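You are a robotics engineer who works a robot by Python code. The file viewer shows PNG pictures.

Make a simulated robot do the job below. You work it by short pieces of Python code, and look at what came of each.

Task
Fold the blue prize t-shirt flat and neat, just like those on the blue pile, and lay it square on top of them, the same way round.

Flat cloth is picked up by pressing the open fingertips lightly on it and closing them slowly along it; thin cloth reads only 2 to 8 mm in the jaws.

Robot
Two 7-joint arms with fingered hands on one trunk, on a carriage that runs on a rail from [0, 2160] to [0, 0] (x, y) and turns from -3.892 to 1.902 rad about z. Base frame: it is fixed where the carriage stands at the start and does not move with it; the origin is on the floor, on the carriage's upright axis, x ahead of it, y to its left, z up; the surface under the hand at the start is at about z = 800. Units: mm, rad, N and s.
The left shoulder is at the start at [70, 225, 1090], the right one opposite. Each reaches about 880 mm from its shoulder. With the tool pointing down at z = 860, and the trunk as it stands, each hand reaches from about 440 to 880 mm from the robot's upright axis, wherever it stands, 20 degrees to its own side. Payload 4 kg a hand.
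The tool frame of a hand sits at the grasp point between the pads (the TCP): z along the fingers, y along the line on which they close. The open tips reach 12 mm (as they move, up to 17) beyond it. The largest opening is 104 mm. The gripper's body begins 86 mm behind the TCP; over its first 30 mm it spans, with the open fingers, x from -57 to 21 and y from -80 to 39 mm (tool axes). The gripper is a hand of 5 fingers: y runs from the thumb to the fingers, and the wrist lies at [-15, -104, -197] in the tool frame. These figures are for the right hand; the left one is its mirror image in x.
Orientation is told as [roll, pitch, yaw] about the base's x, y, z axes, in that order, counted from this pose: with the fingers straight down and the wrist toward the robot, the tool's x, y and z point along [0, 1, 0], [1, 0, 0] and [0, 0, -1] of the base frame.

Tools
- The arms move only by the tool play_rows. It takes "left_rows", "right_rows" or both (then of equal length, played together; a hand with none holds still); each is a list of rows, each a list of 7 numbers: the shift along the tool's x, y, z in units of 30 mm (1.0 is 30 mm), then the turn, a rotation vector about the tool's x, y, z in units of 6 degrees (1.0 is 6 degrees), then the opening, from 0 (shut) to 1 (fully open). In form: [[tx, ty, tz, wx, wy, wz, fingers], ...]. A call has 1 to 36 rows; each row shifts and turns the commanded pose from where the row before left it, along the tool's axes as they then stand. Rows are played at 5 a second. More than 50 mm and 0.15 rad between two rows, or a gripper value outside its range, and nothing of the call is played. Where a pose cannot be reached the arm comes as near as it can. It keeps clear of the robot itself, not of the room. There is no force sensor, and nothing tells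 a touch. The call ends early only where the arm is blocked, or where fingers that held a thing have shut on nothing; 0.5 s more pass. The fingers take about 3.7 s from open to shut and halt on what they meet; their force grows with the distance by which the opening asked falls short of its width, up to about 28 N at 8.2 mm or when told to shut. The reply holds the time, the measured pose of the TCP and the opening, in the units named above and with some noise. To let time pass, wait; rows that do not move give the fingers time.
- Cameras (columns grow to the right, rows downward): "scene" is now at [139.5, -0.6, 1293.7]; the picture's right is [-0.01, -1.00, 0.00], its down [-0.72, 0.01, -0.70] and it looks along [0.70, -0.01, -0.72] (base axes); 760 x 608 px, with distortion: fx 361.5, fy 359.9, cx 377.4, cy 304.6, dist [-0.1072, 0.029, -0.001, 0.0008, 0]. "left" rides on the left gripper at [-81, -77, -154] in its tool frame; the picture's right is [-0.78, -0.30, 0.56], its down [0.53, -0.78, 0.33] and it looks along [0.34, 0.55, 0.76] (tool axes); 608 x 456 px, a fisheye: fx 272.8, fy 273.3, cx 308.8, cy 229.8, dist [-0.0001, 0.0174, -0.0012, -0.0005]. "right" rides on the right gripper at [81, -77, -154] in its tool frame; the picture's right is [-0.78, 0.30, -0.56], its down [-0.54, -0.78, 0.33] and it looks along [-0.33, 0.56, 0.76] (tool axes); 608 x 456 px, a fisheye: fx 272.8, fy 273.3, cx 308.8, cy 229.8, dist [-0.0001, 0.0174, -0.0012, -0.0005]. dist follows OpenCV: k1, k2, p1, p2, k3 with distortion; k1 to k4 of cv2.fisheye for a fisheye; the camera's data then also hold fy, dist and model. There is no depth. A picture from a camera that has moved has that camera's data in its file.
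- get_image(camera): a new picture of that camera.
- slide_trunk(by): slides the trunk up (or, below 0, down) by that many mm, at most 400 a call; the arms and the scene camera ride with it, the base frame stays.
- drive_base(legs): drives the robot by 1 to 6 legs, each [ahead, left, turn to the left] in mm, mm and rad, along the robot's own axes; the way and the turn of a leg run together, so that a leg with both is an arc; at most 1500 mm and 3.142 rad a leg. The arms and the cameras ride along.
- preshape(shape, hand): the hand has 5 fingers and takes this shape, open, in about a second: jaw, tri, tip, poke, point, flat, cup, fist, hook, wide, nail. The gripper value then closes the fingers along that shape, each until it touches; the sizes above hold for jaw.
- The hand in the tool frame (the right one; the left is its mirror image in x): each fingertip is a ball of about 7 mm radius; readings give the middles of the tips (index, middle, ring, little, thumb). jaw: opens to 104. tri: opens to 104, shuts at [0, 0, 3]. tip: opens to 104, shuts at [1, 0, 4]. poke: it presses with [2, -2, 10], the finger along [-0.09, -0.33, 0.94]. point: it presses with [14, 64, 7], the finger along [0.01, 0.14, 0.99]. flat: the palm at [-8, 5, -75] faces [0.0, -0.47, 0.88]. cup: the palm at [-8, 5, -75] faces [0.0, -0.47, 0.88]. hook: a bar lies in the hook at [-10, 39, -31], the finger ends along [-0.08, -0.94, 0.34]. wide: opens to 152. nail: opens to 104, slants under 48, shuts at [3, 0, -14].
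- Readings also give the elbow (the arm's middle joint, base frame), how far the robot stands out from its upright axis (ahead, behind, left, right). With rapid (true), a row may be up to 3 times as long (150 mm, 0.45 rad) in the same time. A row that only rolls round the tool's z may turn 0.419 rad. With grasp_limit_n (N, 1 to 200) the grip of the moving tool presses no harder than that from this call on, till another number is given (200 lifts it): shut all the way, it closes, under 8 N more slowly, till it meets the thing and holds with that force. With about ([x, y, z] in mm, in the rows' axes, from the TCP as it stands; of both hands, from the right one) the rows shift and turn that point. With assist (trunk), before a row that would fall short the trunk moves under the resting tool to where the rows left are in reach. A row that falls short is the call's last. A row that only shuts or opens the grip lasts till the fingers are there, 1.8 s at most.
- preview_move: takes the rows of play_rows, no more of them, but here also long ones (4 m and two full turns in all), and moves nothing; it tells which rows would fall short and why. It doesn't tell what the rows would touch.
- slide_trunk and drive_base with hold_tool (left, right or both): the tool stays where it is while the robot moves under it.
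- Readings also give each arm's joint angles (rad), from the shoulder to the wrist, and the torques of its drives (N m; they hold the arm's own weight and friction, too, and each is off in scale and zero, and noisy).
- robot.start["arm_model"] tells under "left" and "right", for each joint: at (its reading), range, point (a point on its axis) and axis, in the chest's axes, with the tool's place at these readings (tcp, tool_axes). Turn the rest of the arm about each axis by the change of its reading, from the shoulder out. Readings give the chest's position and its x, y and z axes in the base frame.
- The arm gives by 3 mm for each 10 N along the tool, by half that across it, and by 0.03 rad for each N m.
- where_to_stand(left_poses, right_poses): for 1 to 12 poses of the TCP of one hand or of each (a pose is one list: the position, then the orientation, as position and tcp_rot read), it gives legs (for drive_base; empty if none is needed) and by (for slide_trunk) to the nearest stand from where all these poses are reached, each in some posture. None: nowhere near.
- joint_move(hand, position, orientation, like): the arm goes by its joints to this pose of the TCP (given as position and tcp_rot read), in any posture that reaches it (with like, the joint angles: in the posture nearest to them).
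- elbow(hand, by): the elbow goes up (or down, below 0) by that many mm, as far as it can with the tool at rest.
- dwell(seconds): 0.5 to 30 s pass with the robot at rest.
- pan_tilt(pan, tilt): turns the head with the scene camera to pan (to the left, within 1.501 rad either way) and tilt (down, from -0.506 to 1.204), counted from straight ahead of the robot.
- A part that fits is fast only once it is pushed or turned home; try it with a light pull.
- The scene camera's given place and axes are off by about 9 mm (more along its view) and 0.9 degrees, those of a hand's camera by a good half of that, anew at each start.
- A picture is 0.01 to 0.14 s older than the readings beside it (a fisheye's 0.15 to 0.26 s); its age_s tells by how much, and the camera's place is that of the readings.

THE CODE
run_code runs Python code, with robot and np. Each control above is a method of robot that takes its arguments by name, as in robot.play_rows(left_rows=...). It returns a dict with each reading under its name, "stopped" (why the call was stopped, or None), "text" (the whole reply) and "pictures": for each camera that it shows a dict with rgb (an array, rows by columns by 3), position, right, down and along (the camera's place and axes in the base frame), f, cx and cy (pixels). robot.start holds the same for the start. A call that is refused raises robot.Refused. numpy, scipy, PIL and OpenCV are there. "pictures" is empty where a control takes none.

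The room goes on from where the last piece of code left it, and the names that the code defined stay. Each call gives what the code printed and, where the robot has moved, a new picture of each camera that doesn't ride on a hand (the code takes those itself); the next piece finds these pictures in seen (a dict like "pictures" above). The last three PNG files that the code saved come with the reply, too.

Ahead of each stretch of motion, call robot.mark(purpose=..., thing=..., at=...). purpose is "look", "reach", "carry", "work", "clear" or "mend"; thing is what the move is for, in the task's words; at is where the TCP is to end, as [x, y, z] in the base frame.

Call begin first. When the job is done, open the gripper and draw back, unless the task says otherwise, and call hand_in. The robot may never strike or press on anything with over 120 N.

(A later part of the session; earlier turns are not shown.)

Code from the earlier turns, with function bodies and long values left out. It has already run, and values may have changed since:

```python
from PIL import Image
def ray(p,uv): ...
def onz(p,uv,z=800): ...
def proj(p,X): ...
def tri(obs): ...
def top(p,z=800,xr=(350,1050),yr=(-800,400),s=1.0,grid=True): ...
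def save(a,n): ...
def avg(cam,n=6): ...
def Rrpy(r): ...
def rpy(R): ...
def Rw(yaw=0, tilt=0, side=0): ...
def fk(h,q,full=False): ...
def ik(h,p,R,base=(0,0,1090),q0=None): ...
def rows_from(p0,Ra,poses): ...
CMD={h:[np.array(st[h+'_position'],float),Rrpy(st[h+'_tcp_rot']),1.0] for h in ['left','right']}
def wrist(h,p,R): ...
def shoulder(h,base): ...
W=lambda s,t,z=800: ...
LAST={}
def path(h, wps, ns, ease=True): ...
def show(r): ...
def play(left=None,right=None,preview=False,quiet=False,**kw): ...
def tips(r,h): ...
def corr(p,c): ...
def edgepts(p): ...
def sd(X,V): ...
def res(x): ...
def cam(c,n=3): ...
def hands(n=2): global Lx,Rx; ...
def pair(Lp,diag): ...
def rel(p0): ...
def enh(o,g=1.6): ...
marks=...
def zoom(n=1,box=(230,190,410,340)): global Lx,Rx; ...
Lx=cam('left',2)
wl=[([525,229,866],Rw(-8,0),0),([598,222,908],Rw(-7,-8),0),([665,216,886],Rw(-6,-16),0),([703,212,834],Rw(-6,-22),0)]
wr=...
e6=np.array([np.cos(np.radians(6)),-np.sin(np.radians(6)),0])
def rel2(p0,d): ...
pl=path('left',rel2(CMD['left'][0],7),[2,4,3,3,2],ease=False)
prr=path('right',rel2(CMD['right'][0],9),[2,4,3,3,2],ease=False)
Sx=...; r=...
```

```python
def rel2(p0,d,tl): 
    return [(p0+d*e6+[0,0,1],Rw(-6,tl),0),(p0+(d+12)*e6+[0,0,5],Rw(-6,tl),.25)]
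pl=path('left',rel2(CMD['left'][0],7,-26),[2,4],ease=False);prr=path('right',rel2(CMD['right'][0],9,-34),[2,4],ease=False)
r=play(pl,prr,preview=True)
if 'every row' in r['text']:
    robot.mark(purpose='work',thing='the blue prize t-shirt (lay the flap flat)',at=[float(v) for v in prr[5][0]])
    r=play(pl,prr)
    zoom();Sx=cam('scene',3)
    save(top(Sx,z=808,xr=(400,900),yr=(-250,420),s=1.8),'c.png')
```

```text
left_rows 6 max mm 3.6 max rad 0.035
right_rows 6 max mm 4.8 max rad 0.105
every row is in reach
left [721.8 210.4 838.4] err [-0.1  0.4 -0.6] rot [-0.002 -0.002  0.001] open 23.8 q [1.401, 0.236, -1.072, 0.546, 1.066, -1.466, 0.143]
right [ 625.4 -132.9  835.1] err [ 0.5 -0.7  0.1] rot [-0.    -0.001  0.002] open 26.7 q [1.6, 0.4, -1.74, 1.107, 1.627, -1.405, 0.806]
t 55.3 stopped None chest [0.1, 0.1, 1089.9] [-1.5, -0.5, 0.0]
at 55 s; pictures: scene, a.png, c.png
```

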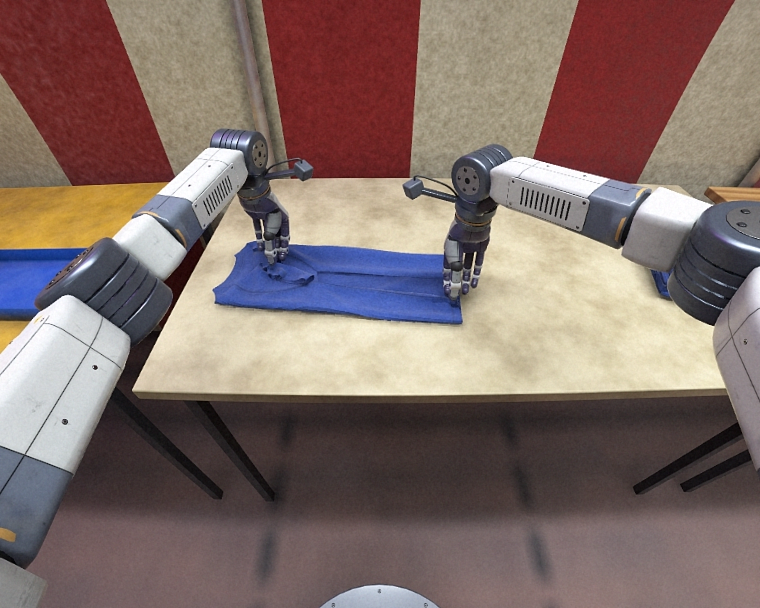

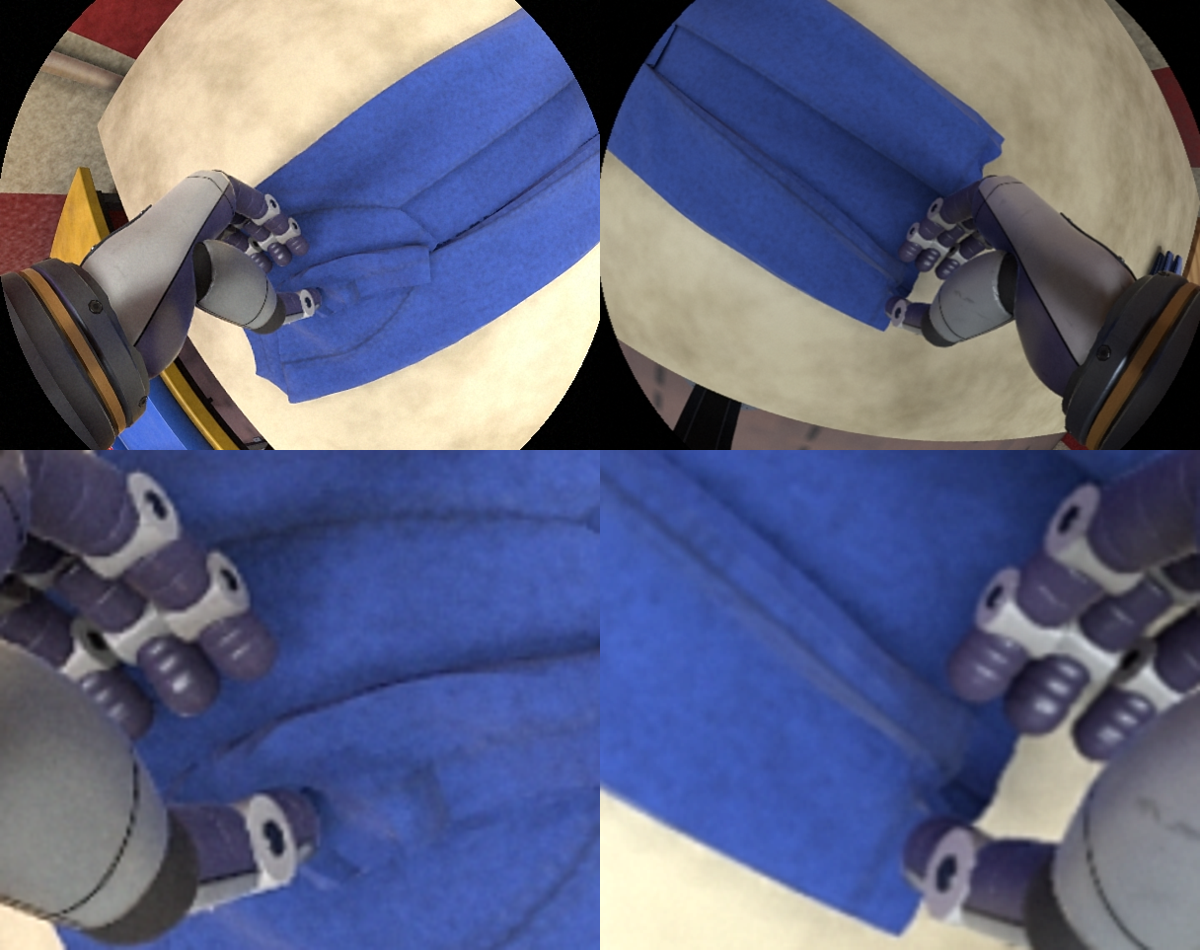

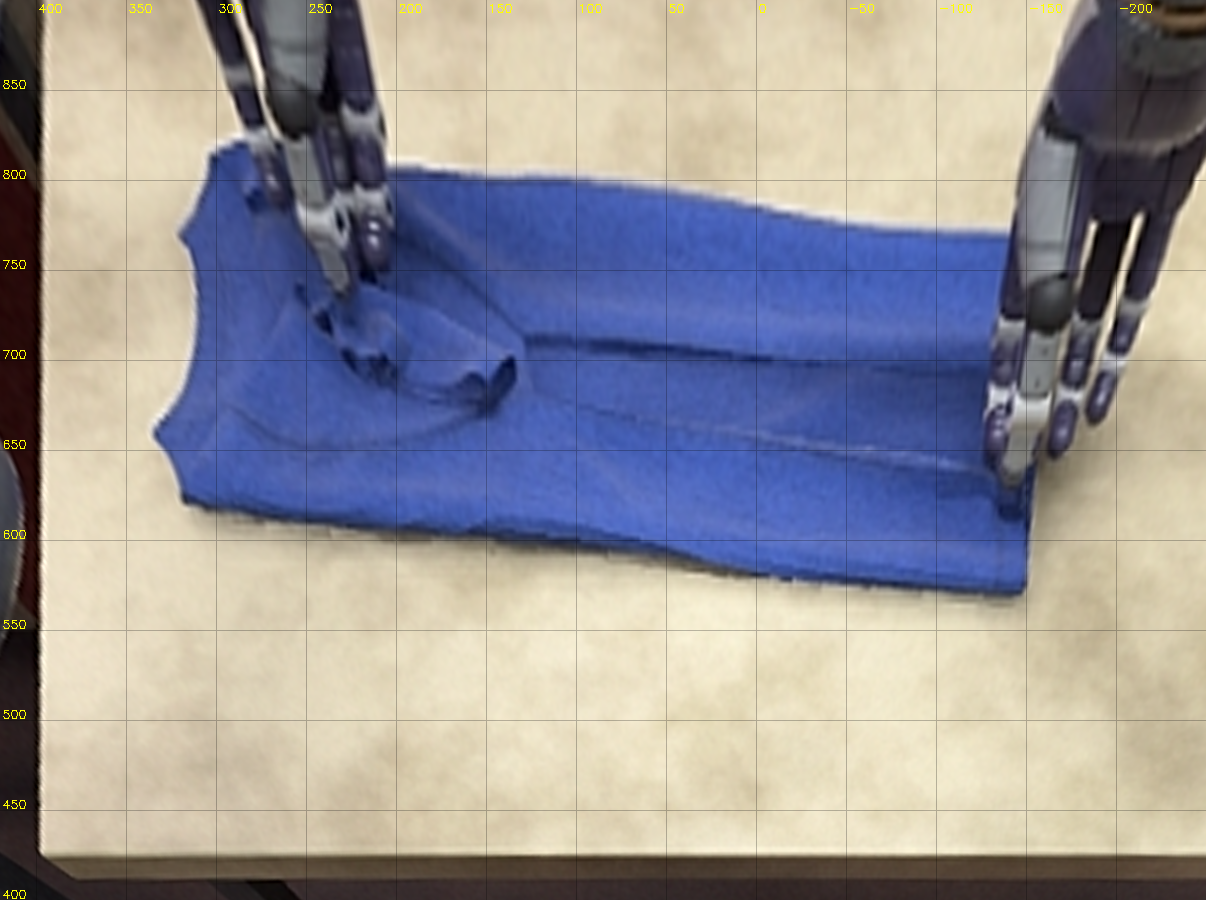

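```python
Lx=cam('left',4);Rx=cam('right',4);Sx=cam('scene',4)
xr=(590,830);yr=(100,340)
save(np.hstack([top(Lx,z=815,xr=xr,yr=yr,s=2.6),top(Sx,z=815,xr=xr,yr=yr,s=2.6)]),'a.png')
xr=(540,780);yr=(-200,40)
save(np.hstack([np.clip(top(Rx,z=810,xr=xr,yr=yr,s=2.6)*1.4,0,255).astype(np.uint8),top(Sx,z=810,xr=xr,yr=yr,s=2.6)]),'b.png')
save(np.array(Image.fromarray(Sx['rgb']).crop((205,230,345,325)).resize((1260,855),Image.BICUBIC)),'c.png')
print(tips(LAST['r'],'left').round(),tips(LAST['r'],'right').round())
```

```text
[[738. 202. 826.]
 [740. 220. 827.]
 [743. 236. 829.]
 [751. 249. 839.]
 [702. 212. 846.]] [[ 640. -128.  821.]
 [ 640. -146.  821.]
 [ 639. -162.  823.]
 [ 646. -178.  833.]
 [ 606. -131.  844.]]
at 55 s; pictures: a.png, b.png, c.png
```

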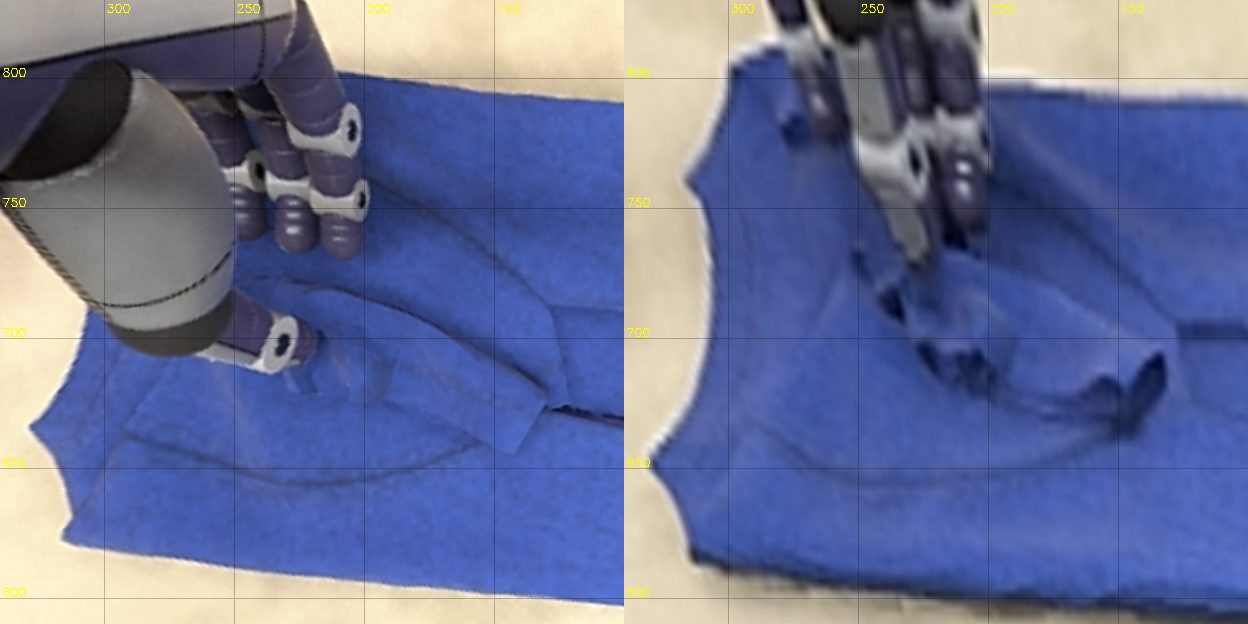

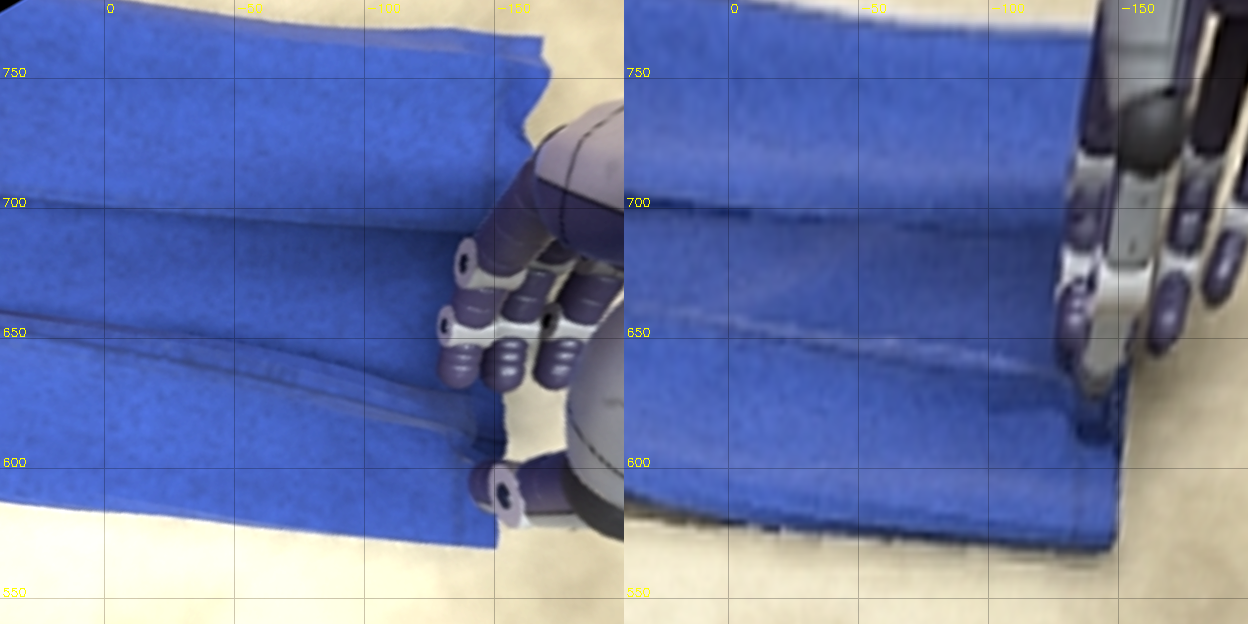

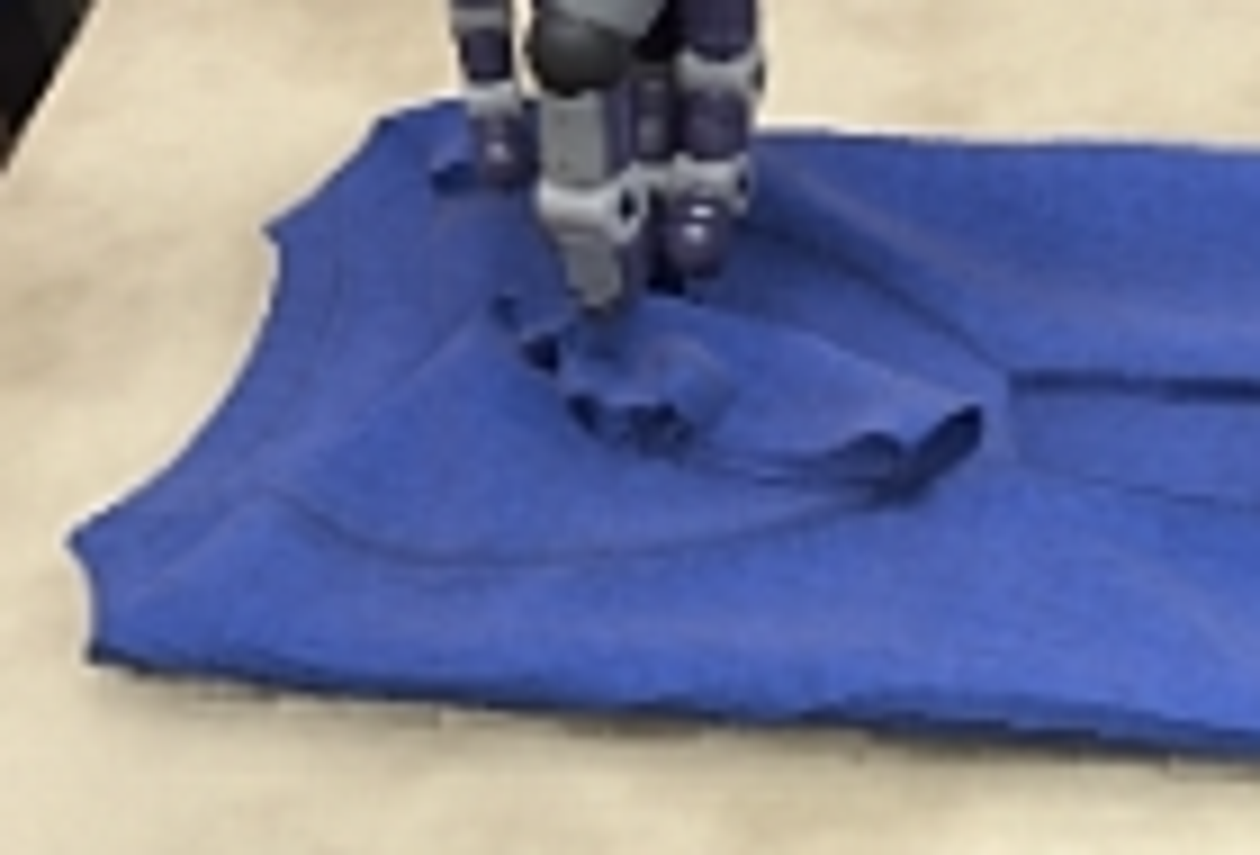

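```python
def attip(h,X,R,g,which='thumb'):
    w=g*104/2+7.5
    t=np.array([0,-w,3.]) if which=='thumb' else np.array([-2.5 if h=='right' else 2.5,w,4.])
    return (np.array(X,float)-R@t,R,g)
Ra=Rw(-18,24);Rb=Rw(-6,18)
wl=[attip('left',[672,210,852],Rw(-12,0),.25),attip('left',[648,210,838],Rw(-18,20),.25),attip('left',[655,207,822.5],Ra,.25),attip('left',[690,197,823],Ra,.25),attip('left',[750,180,830],Ra,.25),attip('left',[765,175,855],Ra,.25)]
wr=[attip('right',[598,-137,845],Rw(-6,-10),.25),attip('right',[592,-141,836],Rw(-6,12),.25),attip('right',[597,-142,824],Rb,.25),attip('right',[618,-144,821],Rb,.25),attip('right',[655,-147,820],Rb,.25),attip('right',[665,-148,850],Rb,.25)]
ns=[4,3,2,2,3,2]
pl=path('left',wl,ns,ease=False);prr=path('right',wr,ns,ease=False)
r=play(pl,prr,preview=True)
if 'every row' in r['text']:
    robot.mark(purpose='work',thing='the blue prize t-shirt (smooth cuff and hem corner)',at=[float(v) for v in pl[-1][0]])
    r=play(pl,prr)
    zoom();Sx=cam('scene',3)
    save(top(Sx,z=808,xr=(400,900),yr=(-250,420),s=1.8),'c.png')
```

```text
left_rows 16 max mm 23.4 max rad 0.121
right_rows 16 max mm 20.6 max rad 0.128
every row is in reach
left [782.2 170.  865.2] err [ 0.5  0.4 -0.9] rot [0.002 0.001 0.001] open 24.1 q [1.133, 0.571, -1.054, 1.264, 0.778, -0.682, 0.408]
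right [ 684.  -149.8  859.7] err [0.5 0.1 0.5] rot [ 0.002 -0.     0.   ] open 26.7 q [1.677, 0.614, -1.932, 1.703, 0.588, -1.07, 1.611]
t 59.0 stopped None chest [0.1, 0.2, 1087.2] [-1.5, -0.5, 0.0]
at 59 s; pictures: scene, a.png, c.png
```

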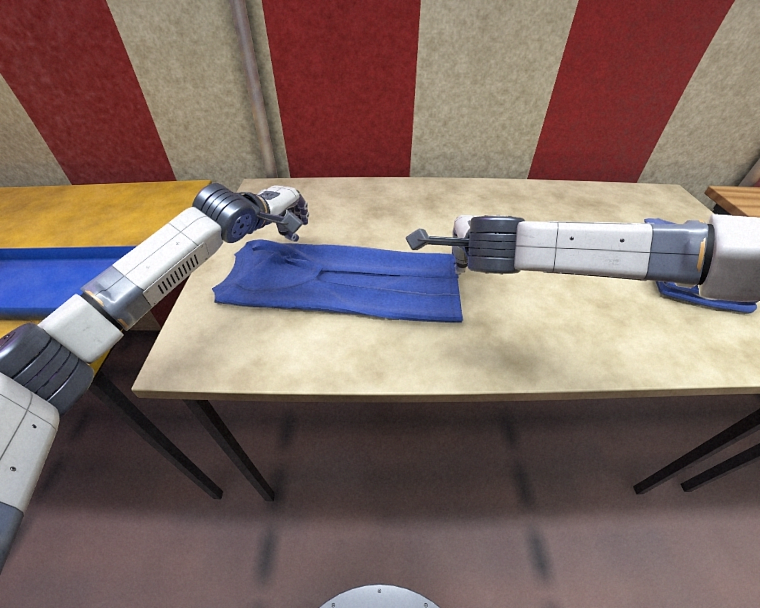

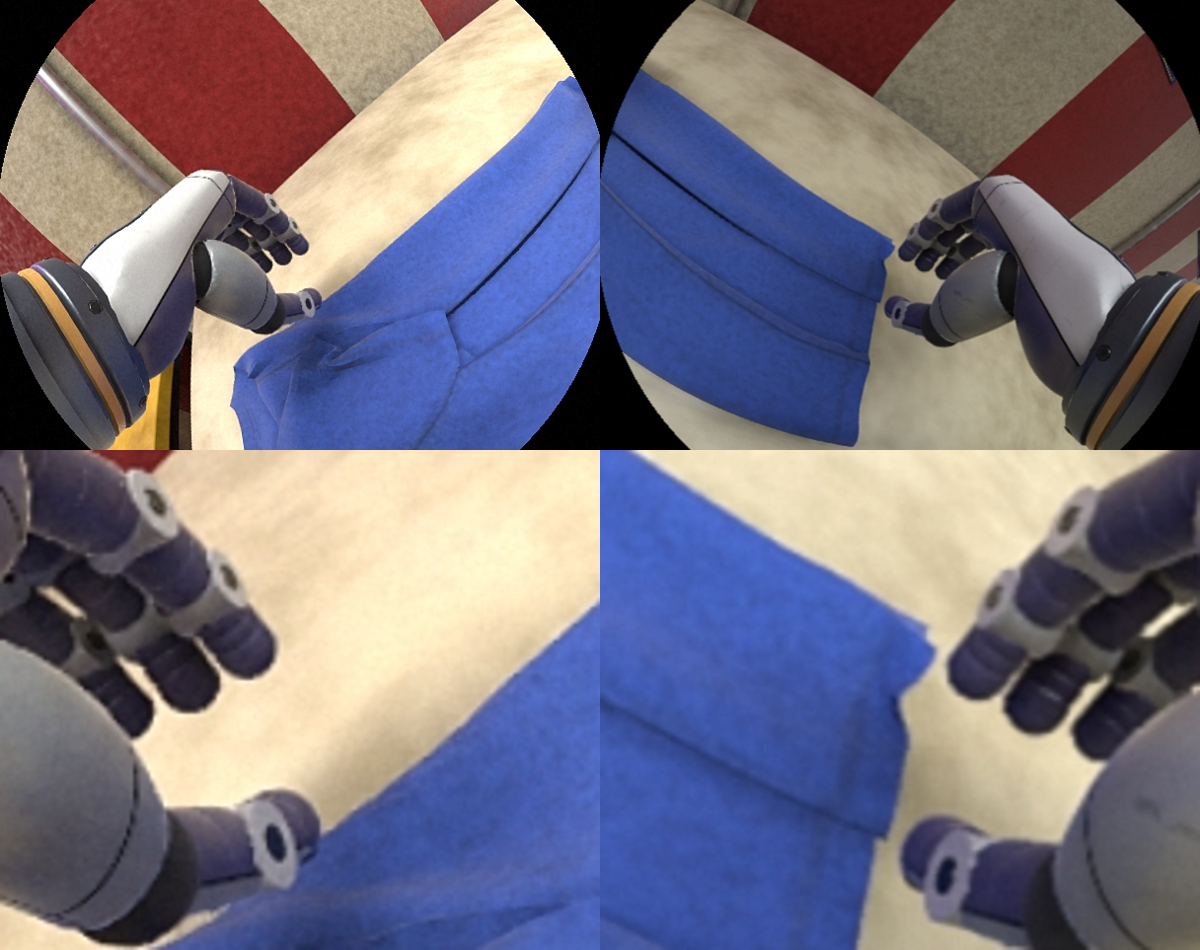

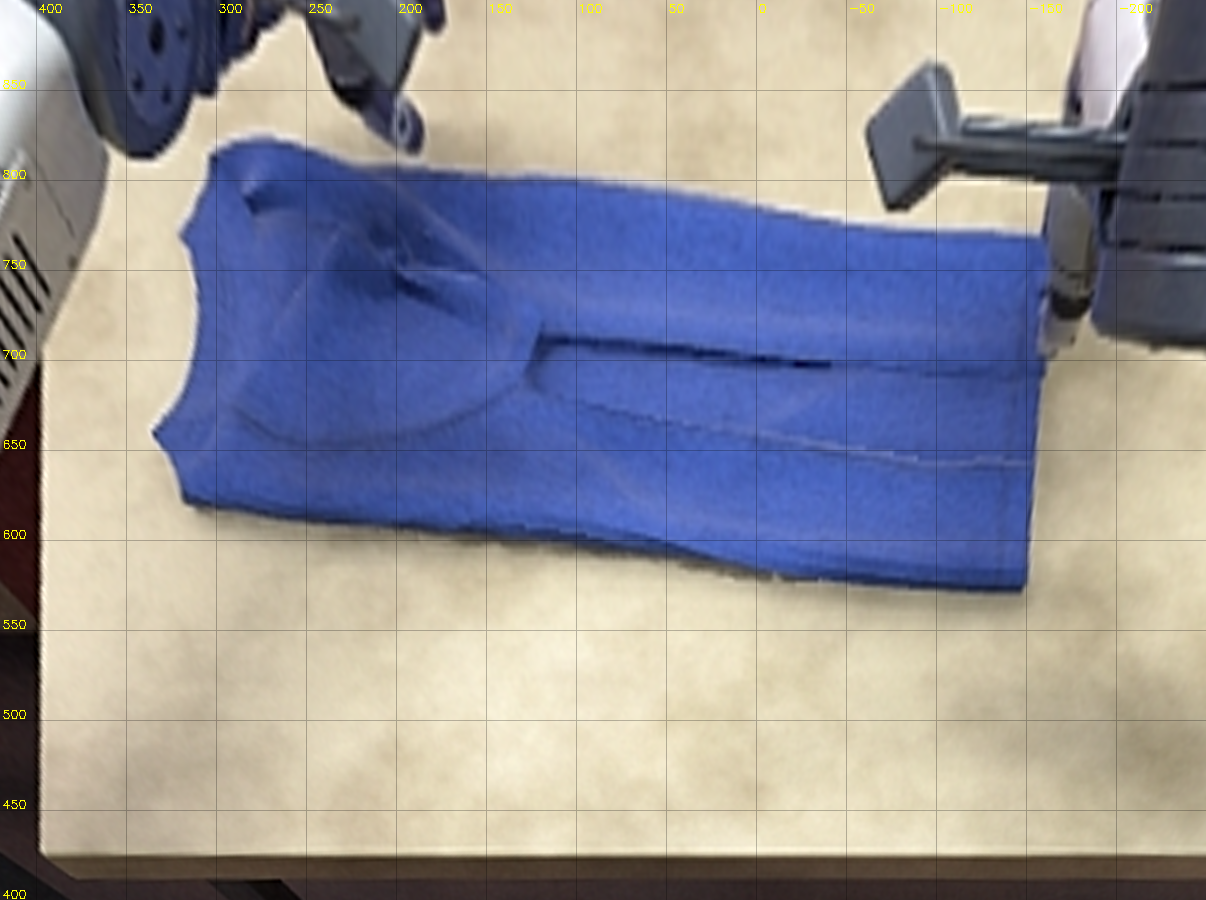

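```python
Lx=cam('left',4);Rx=cam('right',4);Sx=cam('scene',4)
xr=(590,850);yr=(120,360)
save(np.hstack([top(Lx,z=808,xr=xr,yr=yr,s=2.6),top(Sx,z=808,xr=xr,yr=yr,s=2.6)]),'a.png')
xr=(550,810);yr=(-200,40)
save(np.hstack([np.clip(top(Rx,z=810,xr=xr,yr=yr,s=2.6)*1.4,0,255).astype(np.uint8),top(Sx,z=810,xr=xr,yr=yr,s=2.6)]),'b.png')
```

```text
at 59 s; pictures: a.png, b.png
```

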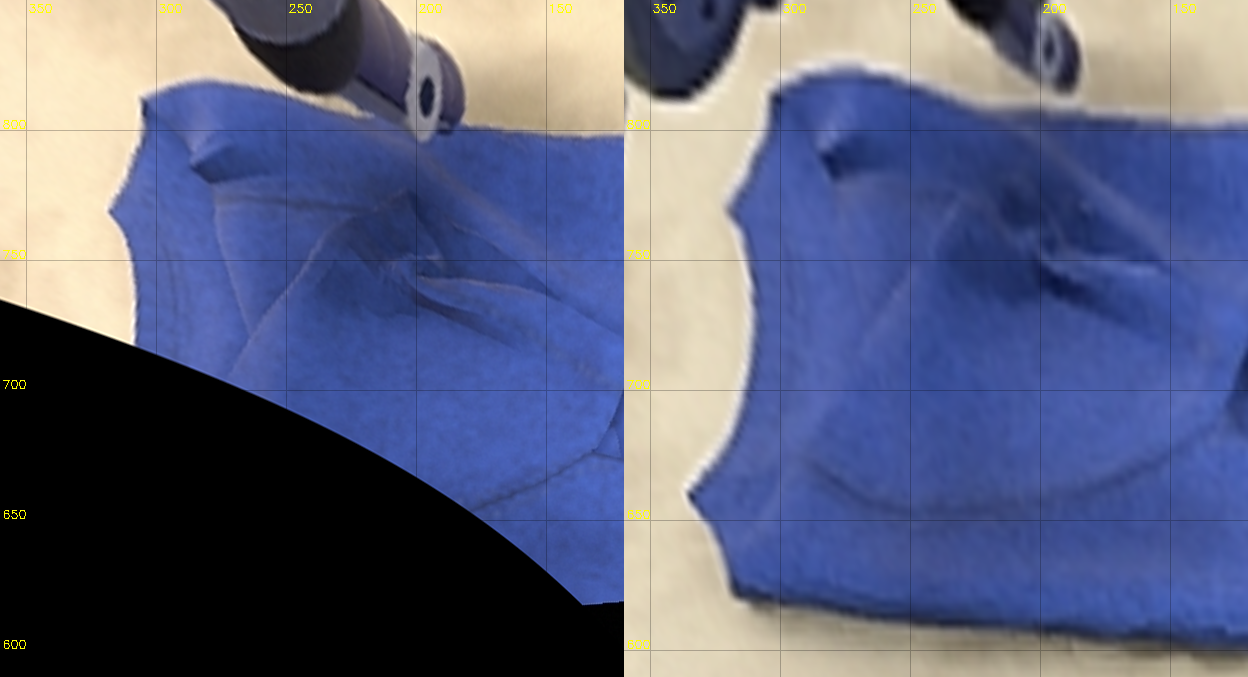

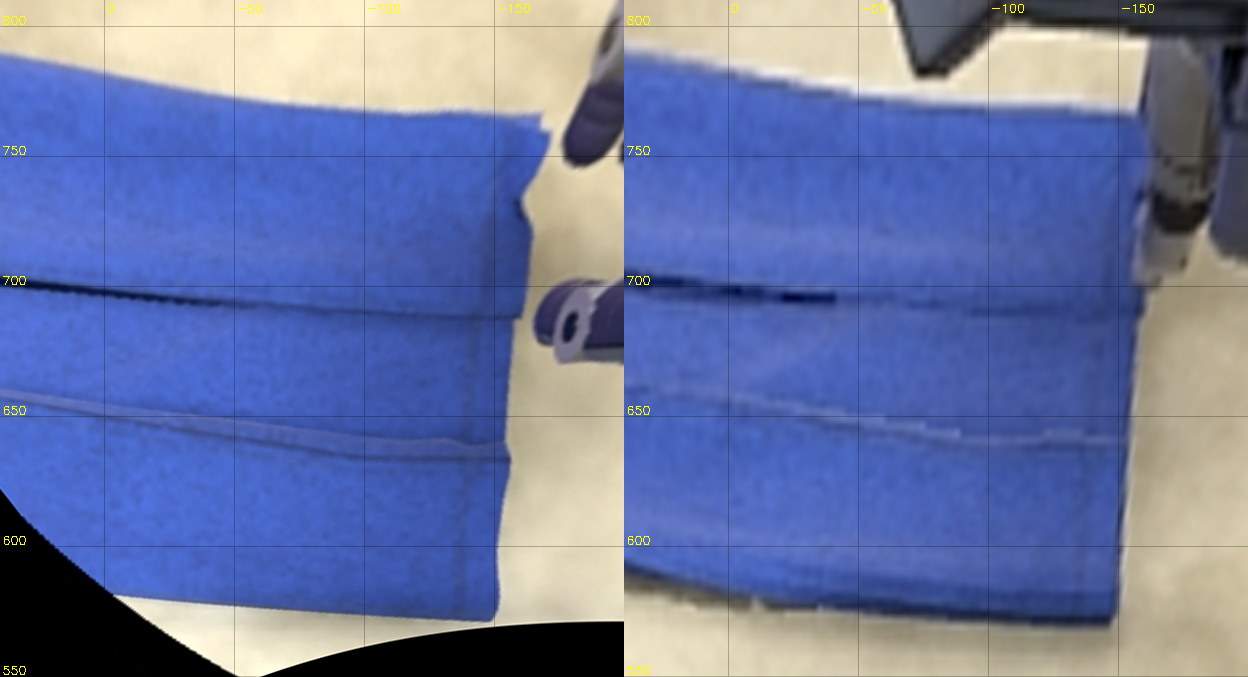

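```python
r=LAST['r'];qL=r['left_joint angles'];qR=r['right_joint angles']
for th in [-.3,-.38,-.45]:
    b=(0,th,1088)
    print(th,[ (ik(h,p,R,b,q)[0].round(2).tolist(),round(np.linalg.norm(wrist(h,p,R)-shoulder(h,b)))) for h,p,R,q in [('left',[748,-160,814],Rw(-88,-7,10),qL),('right',[587,-140,816],Rw(76,15,-8),qR)]])
for by,th in [(300,-.38),(350,-.38),(350,-.25),(400,-.3)]:
    b=(by,th,1088)
    print(by,th,[ (round(np.linalg.norm(wrist(h,p,R)-shoulder(h,b)))) for h,p,R,q in [('left',[790,285,840],Rw(-88,35,10),qL),('right',[634,300,840],Rw(76,-20,-15),qR),('left',[783,220,1000],Rw(-88,15,0),qL),('right',[626,235,1000],Rw(76,0,-8),qR)]])
```

```text
-0.3 [([1.36, -0.0, -0.87, 0.36, 1.21, -1.18, -1.1], 657), ([1.15, 0.38, -1.19, 1.29, 1.77, -0.96, -1.02], 551)]
-0.38 [([1.29, 0.21, -0.95, 0.65, 1.26, -1.2, -0.94], 638), ([1.17, 0.25, -1.21, 1.19, 1.79, -0.99, -1.07], 569)]
-0.45 [([1.25, 0.36, -0.98, 0.81, 1.29, -1.2, -0.86], 623), ([1.18, 0.14, -1.2, 1.09, 1.79, -1.02, -1.13], 585)]
300 -0.38 [632, 646, 658, 621]
350 -0.38 [634, 632, 668, 617]
350 -0.25 [660, 602, 697, 587]
400 -0.3 [657, 602, 700, 599]
at 59 s; pictures: none, as the robot has not moved
```

```python
def sync(r):
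    LAST['r']=r
    for h in ['left','right']:
        CMD[h][0]=np.array(r[h+'_position'],float);CMD[h][1]=Rrpy(r[h+'_tcp_rot'])
    show(r)
robot.mark(purpose='reach',thing='the blue prize t-shirt (hem corners)',at=[587,-140,816])
r=robot.drive_base(legs=[[0,0,-0.42]]);sync(r)
RL3=Rw(-89,-7,10);RR3=Rw(77,18,-8)
gL=gR=.38
wl=[([770,-168,868],Rw(-66,8,5),.32),([748,-162,848],RL3,gL)]
wr=[([575,-290,885],Rw(25,18,-4),.32),([588,-141,850],RR3,gR)]
pl=path('left',wl,[8,8]);prr=path('right',wr,[8,8])
r=play(pl,prr,preview=True)
```

```text
left [ 782.9 -165.2  865.6] err [0. 0. 0.] rot [0. 0. 0.] open 24.1 q [1.131, 0.572, -1.054, 1.267, 0.778, -0.682, 0.41]
right [ 562.4 -416.4  859.4] err [0. 0. 0.] rot [0. 0. 0.] open 26.7 q [1.677, 0.614, -1.932, 1.703, 0.586, -1.07, 1.613]
t 60.8 stopped None chest [0.2, 0.6, 1087.2] [-0.1, 0.5, -0.418]
left_rows 16 max mm 5.3 max rad 0.067
right_rows 16 max mm 22.6 max rad 0.13
every row is in reach
at 61 s; pictures: scene
```

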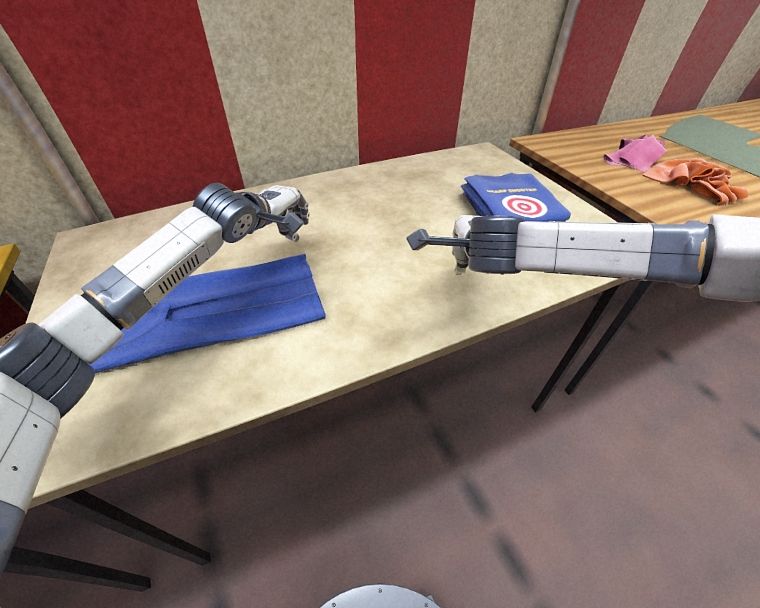

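```python
PS1=cam('scene',4);PR1=cam('right',3);PL1=cam('left',3)
r=play(pl,prr)
zoom(2);Sx=cam('scene',2)
xr=(540,800);yr=(-220,-40)
a_=marks(top(Lx,z=808,xr=xr,yr=yr,s=3.2),np.vstack([tips(r,'left'),tips(r,'right')]),xr,yr,3.2)
b_=marks(np.clip(top(Rx,z=808,xr=xr,yr=yr,s=3.2)*1.4,0,255).astype(np.uint8),np.vstack([tips(r,'left'),tips(r,'right')]),xr,yr,3.2)
save(np.hstack([a_,b_]),'c.png')
print(tips(r,'left').round(1),tips(r,'right').round(1))
```

```text
left [ 747.5 -162.4  848. ] err [-0.5 -0.4  0. ] rot [0.002 0.004 0.004] open 37.1 q [1.377, 0.333, -1.157, 0.757, 1.457, -1.194, -0.867]
right [ 587.6 -141.7  849.7] err [-0.4 -0.7 -0.3] rot [-0.002  0.002 -0.003] open 38.9 q [1.855, 0.038, -2.438, 1.143, 0.431, 0.724, 1.194]
t 64.6 stopped None chest [0.0, 0.2, 1087.1] [-0.0, 0.5, -0.418]
[[ 742.1 -189.3  839.5]
 [ 759.5 -189.4  842.3]
 [ 776.6 -189.4  848.4]
 [ 788.6 -193.1  862.5]
 [ 747.3 -135.5  848.9]] [[ 587.8 -114.   853.4]
 [ 605.2 -119.9  854.7]
 [ 620.4 -124.1  862. ]
 [ 633.  -128.9  875.4]
 [ 583.4 -166.4  839.1]]
at 65 s; pictures: scene, a.png, c.png
```

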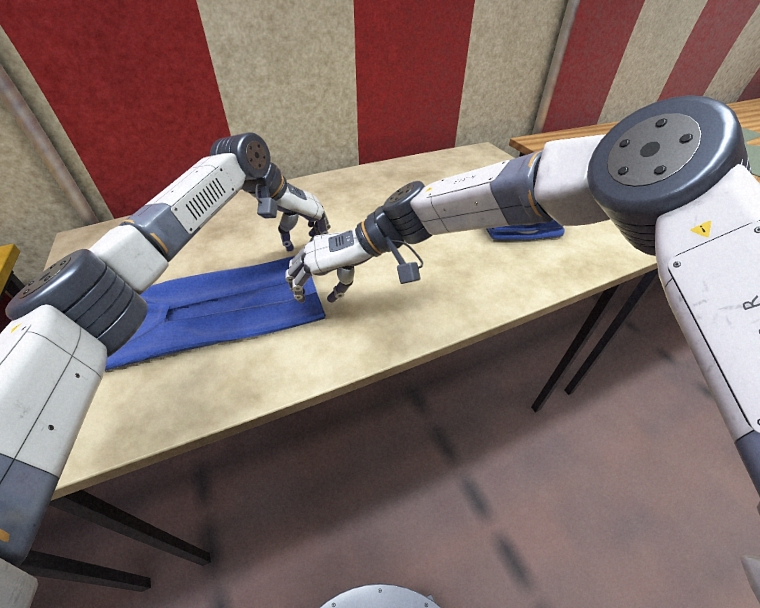

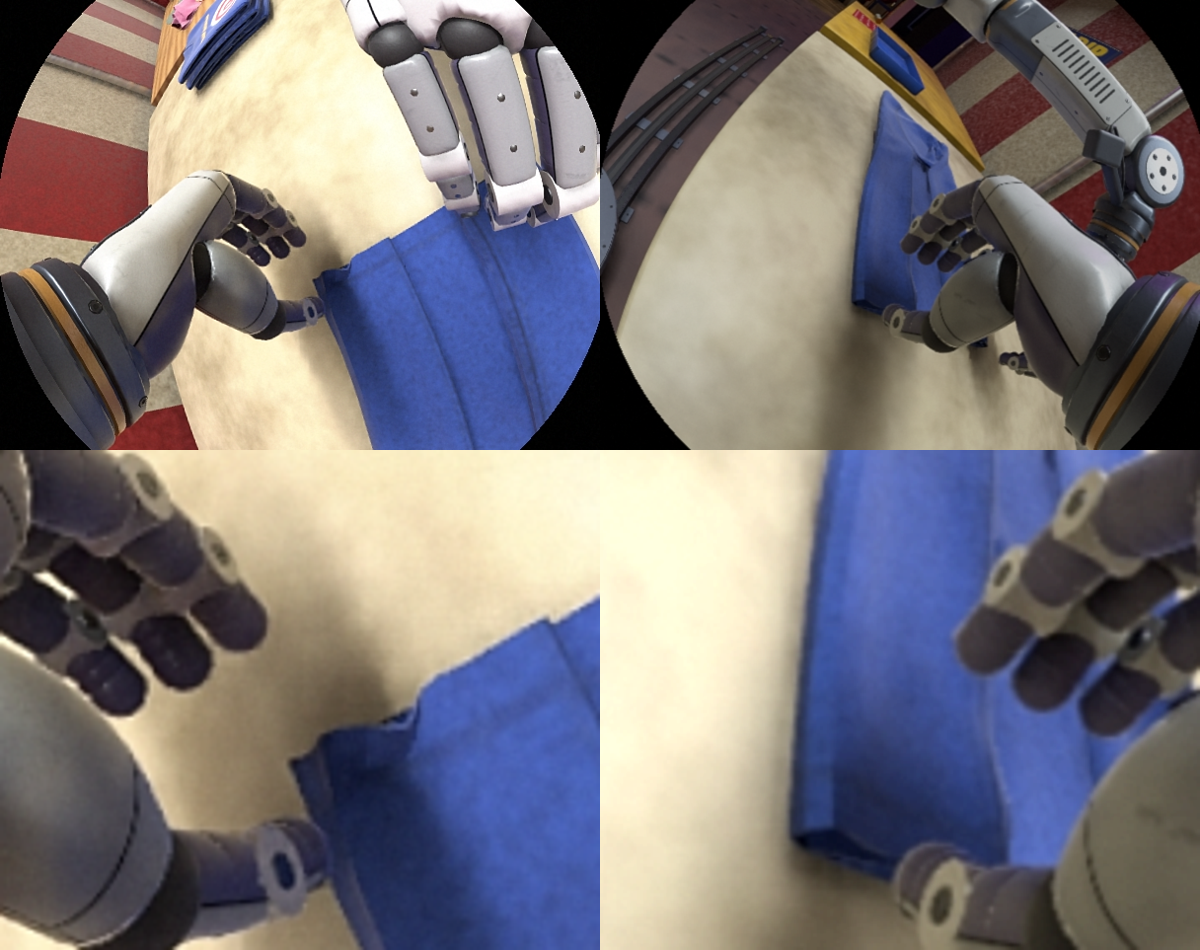

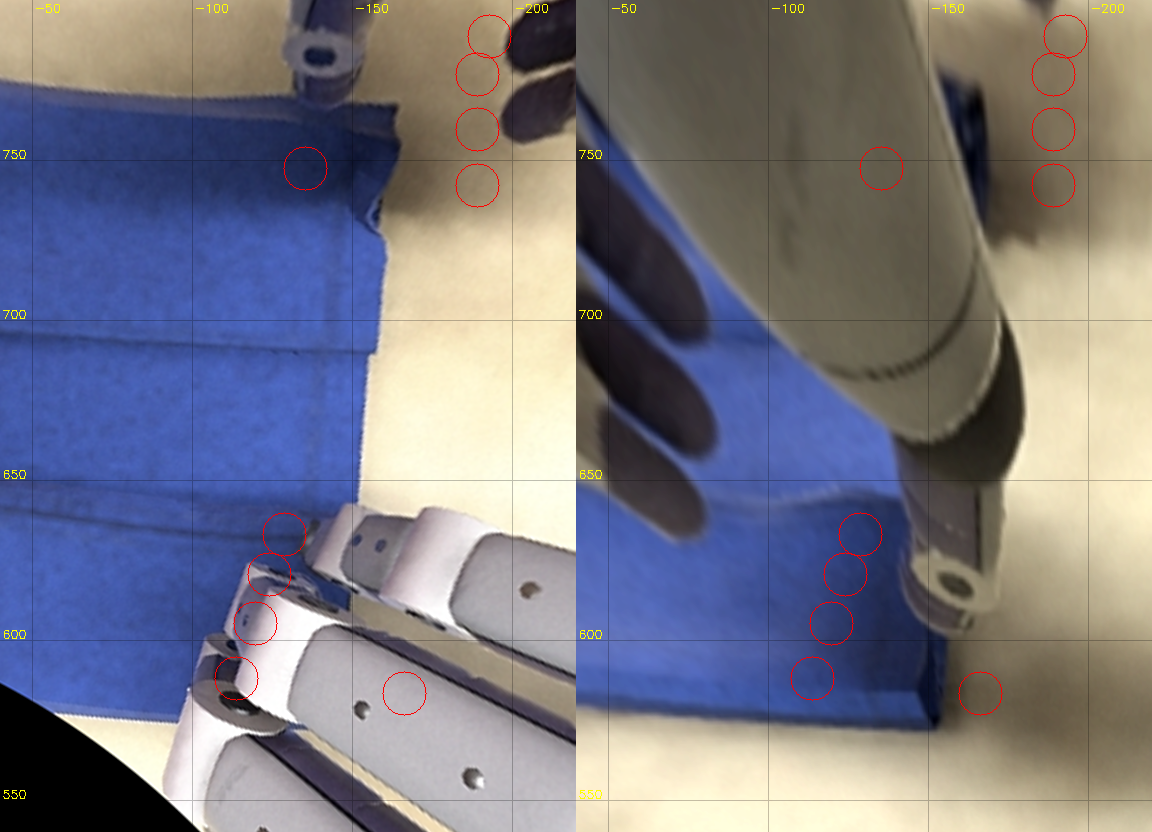

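```python
pL=np.array([749,-153,815.3]);pR=np.array([588,-139,814])
RLa=Rw(-90,-6,9);RLb=Rw(-90,-12,9);RRa=Rw(79,9,-6);RRb=Rw(79,17,-6)
robot.mark(purpose='reach',thing='the blue prize t-shirt (hem corners)',at=[float(v) for v in pR])
pl=path('left',[(pL+[0,0,14],RLa,gL),(pL,RLa,gL)],[2,2],ease=False);prr=path('right',[(pR+[0,0,14],RRa,gR),(pR,RRa,gR)],[2,2],ease=False)
r=play(pl,prr)
print(tips(r,'left').round(1),tips(r,'right').round(1))
robot.mark(purpose='work',thing='the blue prize t-shirt (pinch the hem corners)',at=[float(v) for v in pR+[2,11,0]])
pl=path('left',[(pL+[1,11,-.7],RLb,.08),(pL+[1,11,-.7],RLb,0)],[8,3],ease=False);prr=path('right',[(pR+[2,11,-.5],RRb,.08),(pR+[2,11,-.5],RRb,0)],[8,3],ease=False)
r=play(pl,prr,grasp_limit_n=14)
print(r['left_fingertips'],r['right_fingertips'])
zoom()
```

```text
left [ 748.3 -153.6  816.2] err [-0.7 -0.6  0.9] rot [0.002 0.003 0.   ] open 37.1 q [1.325, 0.34, -1.14, 0.728, 1.484, -1.162, -0.941]
right [ 587.7 -140.4  816.1] err [-0.3 -1.4  2.1] rot [-0.002  0.002 -0.002] open 39.7 q [1.798, -0.035, -2.416, 1.033, 0.157, 0.759, 1.403]
t 66.1 stopped None chest [-0.4, 0.1, 1086.6] [-0.0, 0.5, -0.418]
[[ 742.3 -180.5  808.3]
 [ 759.7 -180.9  810.8]
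 [ 776.9 -181.1  816.6]
 [ 789.1 -184.8  830.5]
 [ 748.6 -126.7  816.6]] [[ 586.8 -112.5  815.7]
 [ 604.5 -117.4  816.7]
 [ 620.3 -119.9  823.5]
 [ 634.  -122.2  836.5]
 [ 583.4 -165.3  810. ]]
left [ 749.9 -142.9  815.4] err [-0.1 -0.9  0.8] rot [-0.003  0.     0.002] open 6.7 q [1.358, 0.314, -1.183, 0.688, 1.442, -1.216, -0.927]
right [ 590.  -129.   813.7] err [ 0.  -1.   0.2] rot [-0.004 -0.002 -0.003] open 7.2 q [1.653, 0.075, -2.162, 1.025, -0.054, 0.754, 1.438]
t 69.2 stopped None chest [-0.1, 0.0, 1086.3] [-0.1, 0.5, -0.418]
[[-7.3, 11.3, 4.0], [10.5, 7.4, 2.7], [27.6, 5.7, 0.9], [42.6, 8.7, -11.6], [-1.5, -2.7, -0.3]] [[6.0, 10.4, 4.5], [-11.8, 9.6, 1.7], [-28.0, 6.7, -0.2], [-42.8, 7.4, -12.4], [0.7, -3.4, 0.3]]
at 69 s; pictures: scene, a.png
```

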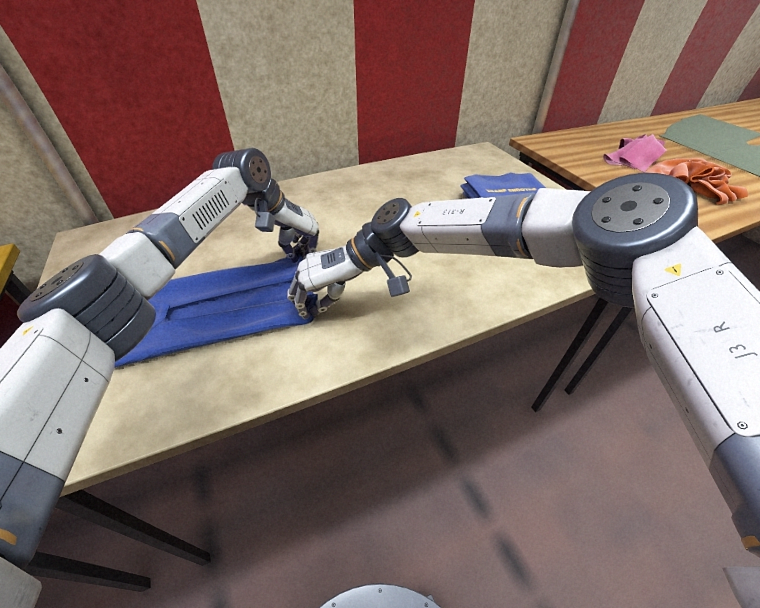

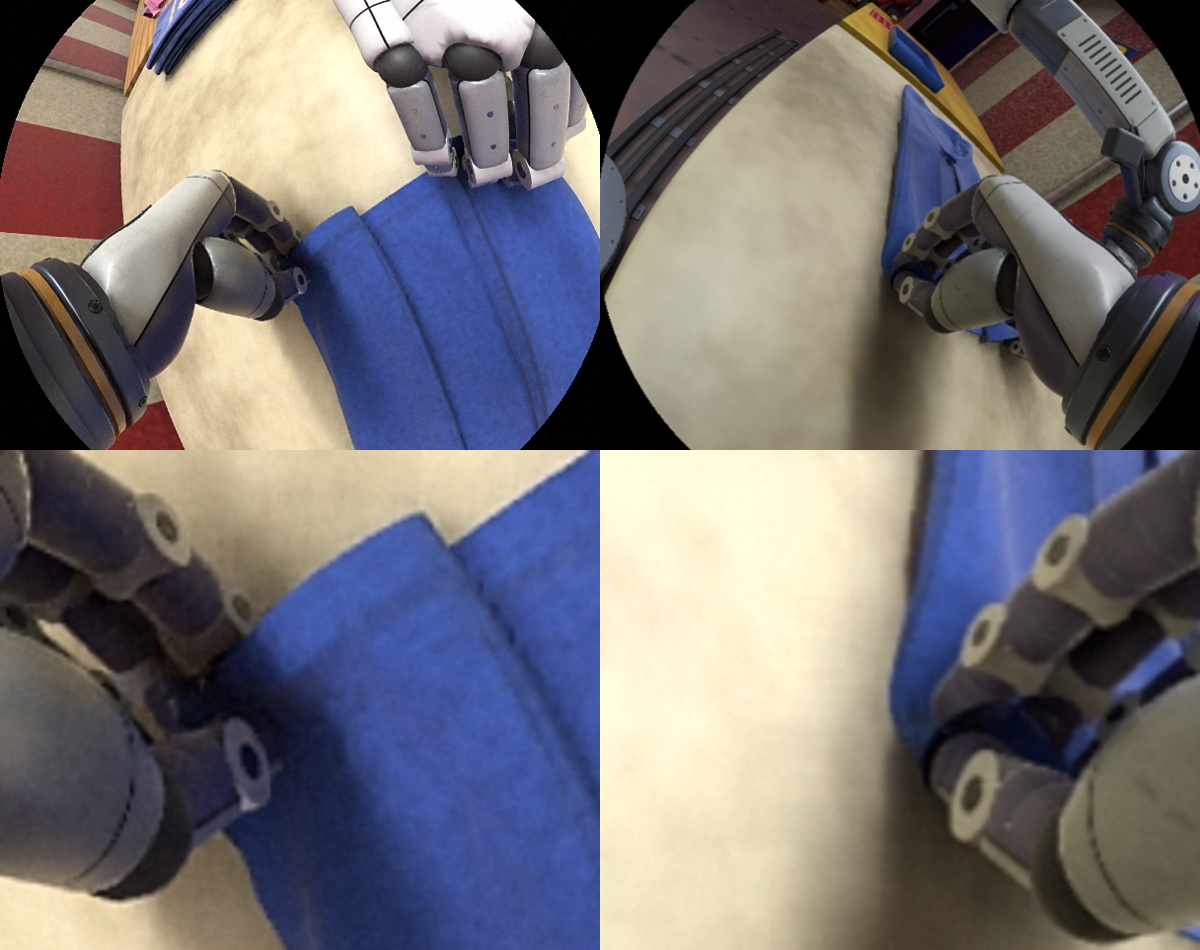

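```python
L0=CMD['left'][0].copy();R0_=CMD['right'][0].copy()
offs=[[3,8,45],[10,35,105],[18,75,152]]
wl=[(L0+o+[k,0,0],R,0) for o,k,R in zip(offs,[1,2,2],[Rw(-91,-5,9),Rw(-92,4,10),Rw(-92,12,12)])]
wr=[(R0_+o,R,0) for o,R in zip(offs,[Rw(79,15,-9),Rw(80,10,-14),Rw(80,4,-18)])]
pl=path('left',wl,[3,3,3]);prr=path('right',wr,[3,3,3])
r=play(pl,prr,preview=True)
if 'every row' in r['text']:
    robot.mark(purpose='work',thing='the blue prize t-shirt (fold hem to collar)',at=[634,294,845])
    r=play(pl,prr)
    zoom()
```

```text
left_rows 9 max mm 28.1 max rad 0.064
right_rows 9 max mm 28.0 max rad 0.05
every row is in reach
left [769.8 -67.9 967.2] err [-0.2 -0.9  0.6] rot [-0.002  0.001 -0.002] open 5.5 q [1.374, 0.648, -0.929, 0.963, 1.733, -1.246, -1.044]
right [607.6 -53.3 965.5] err [-0.4 -0.3  0. ] rot [ 0.003  0.002 -0.001] open 6.7 q [2.028, -0.093, -2.129, 1.136, -0.332, 0.646, 1.888]
t 71.6 stopped None chest [0.1, 0.0, 1087.3] [-0.1, 0.5, -0.418]
at 72 s; pictures: scene, a.png
```

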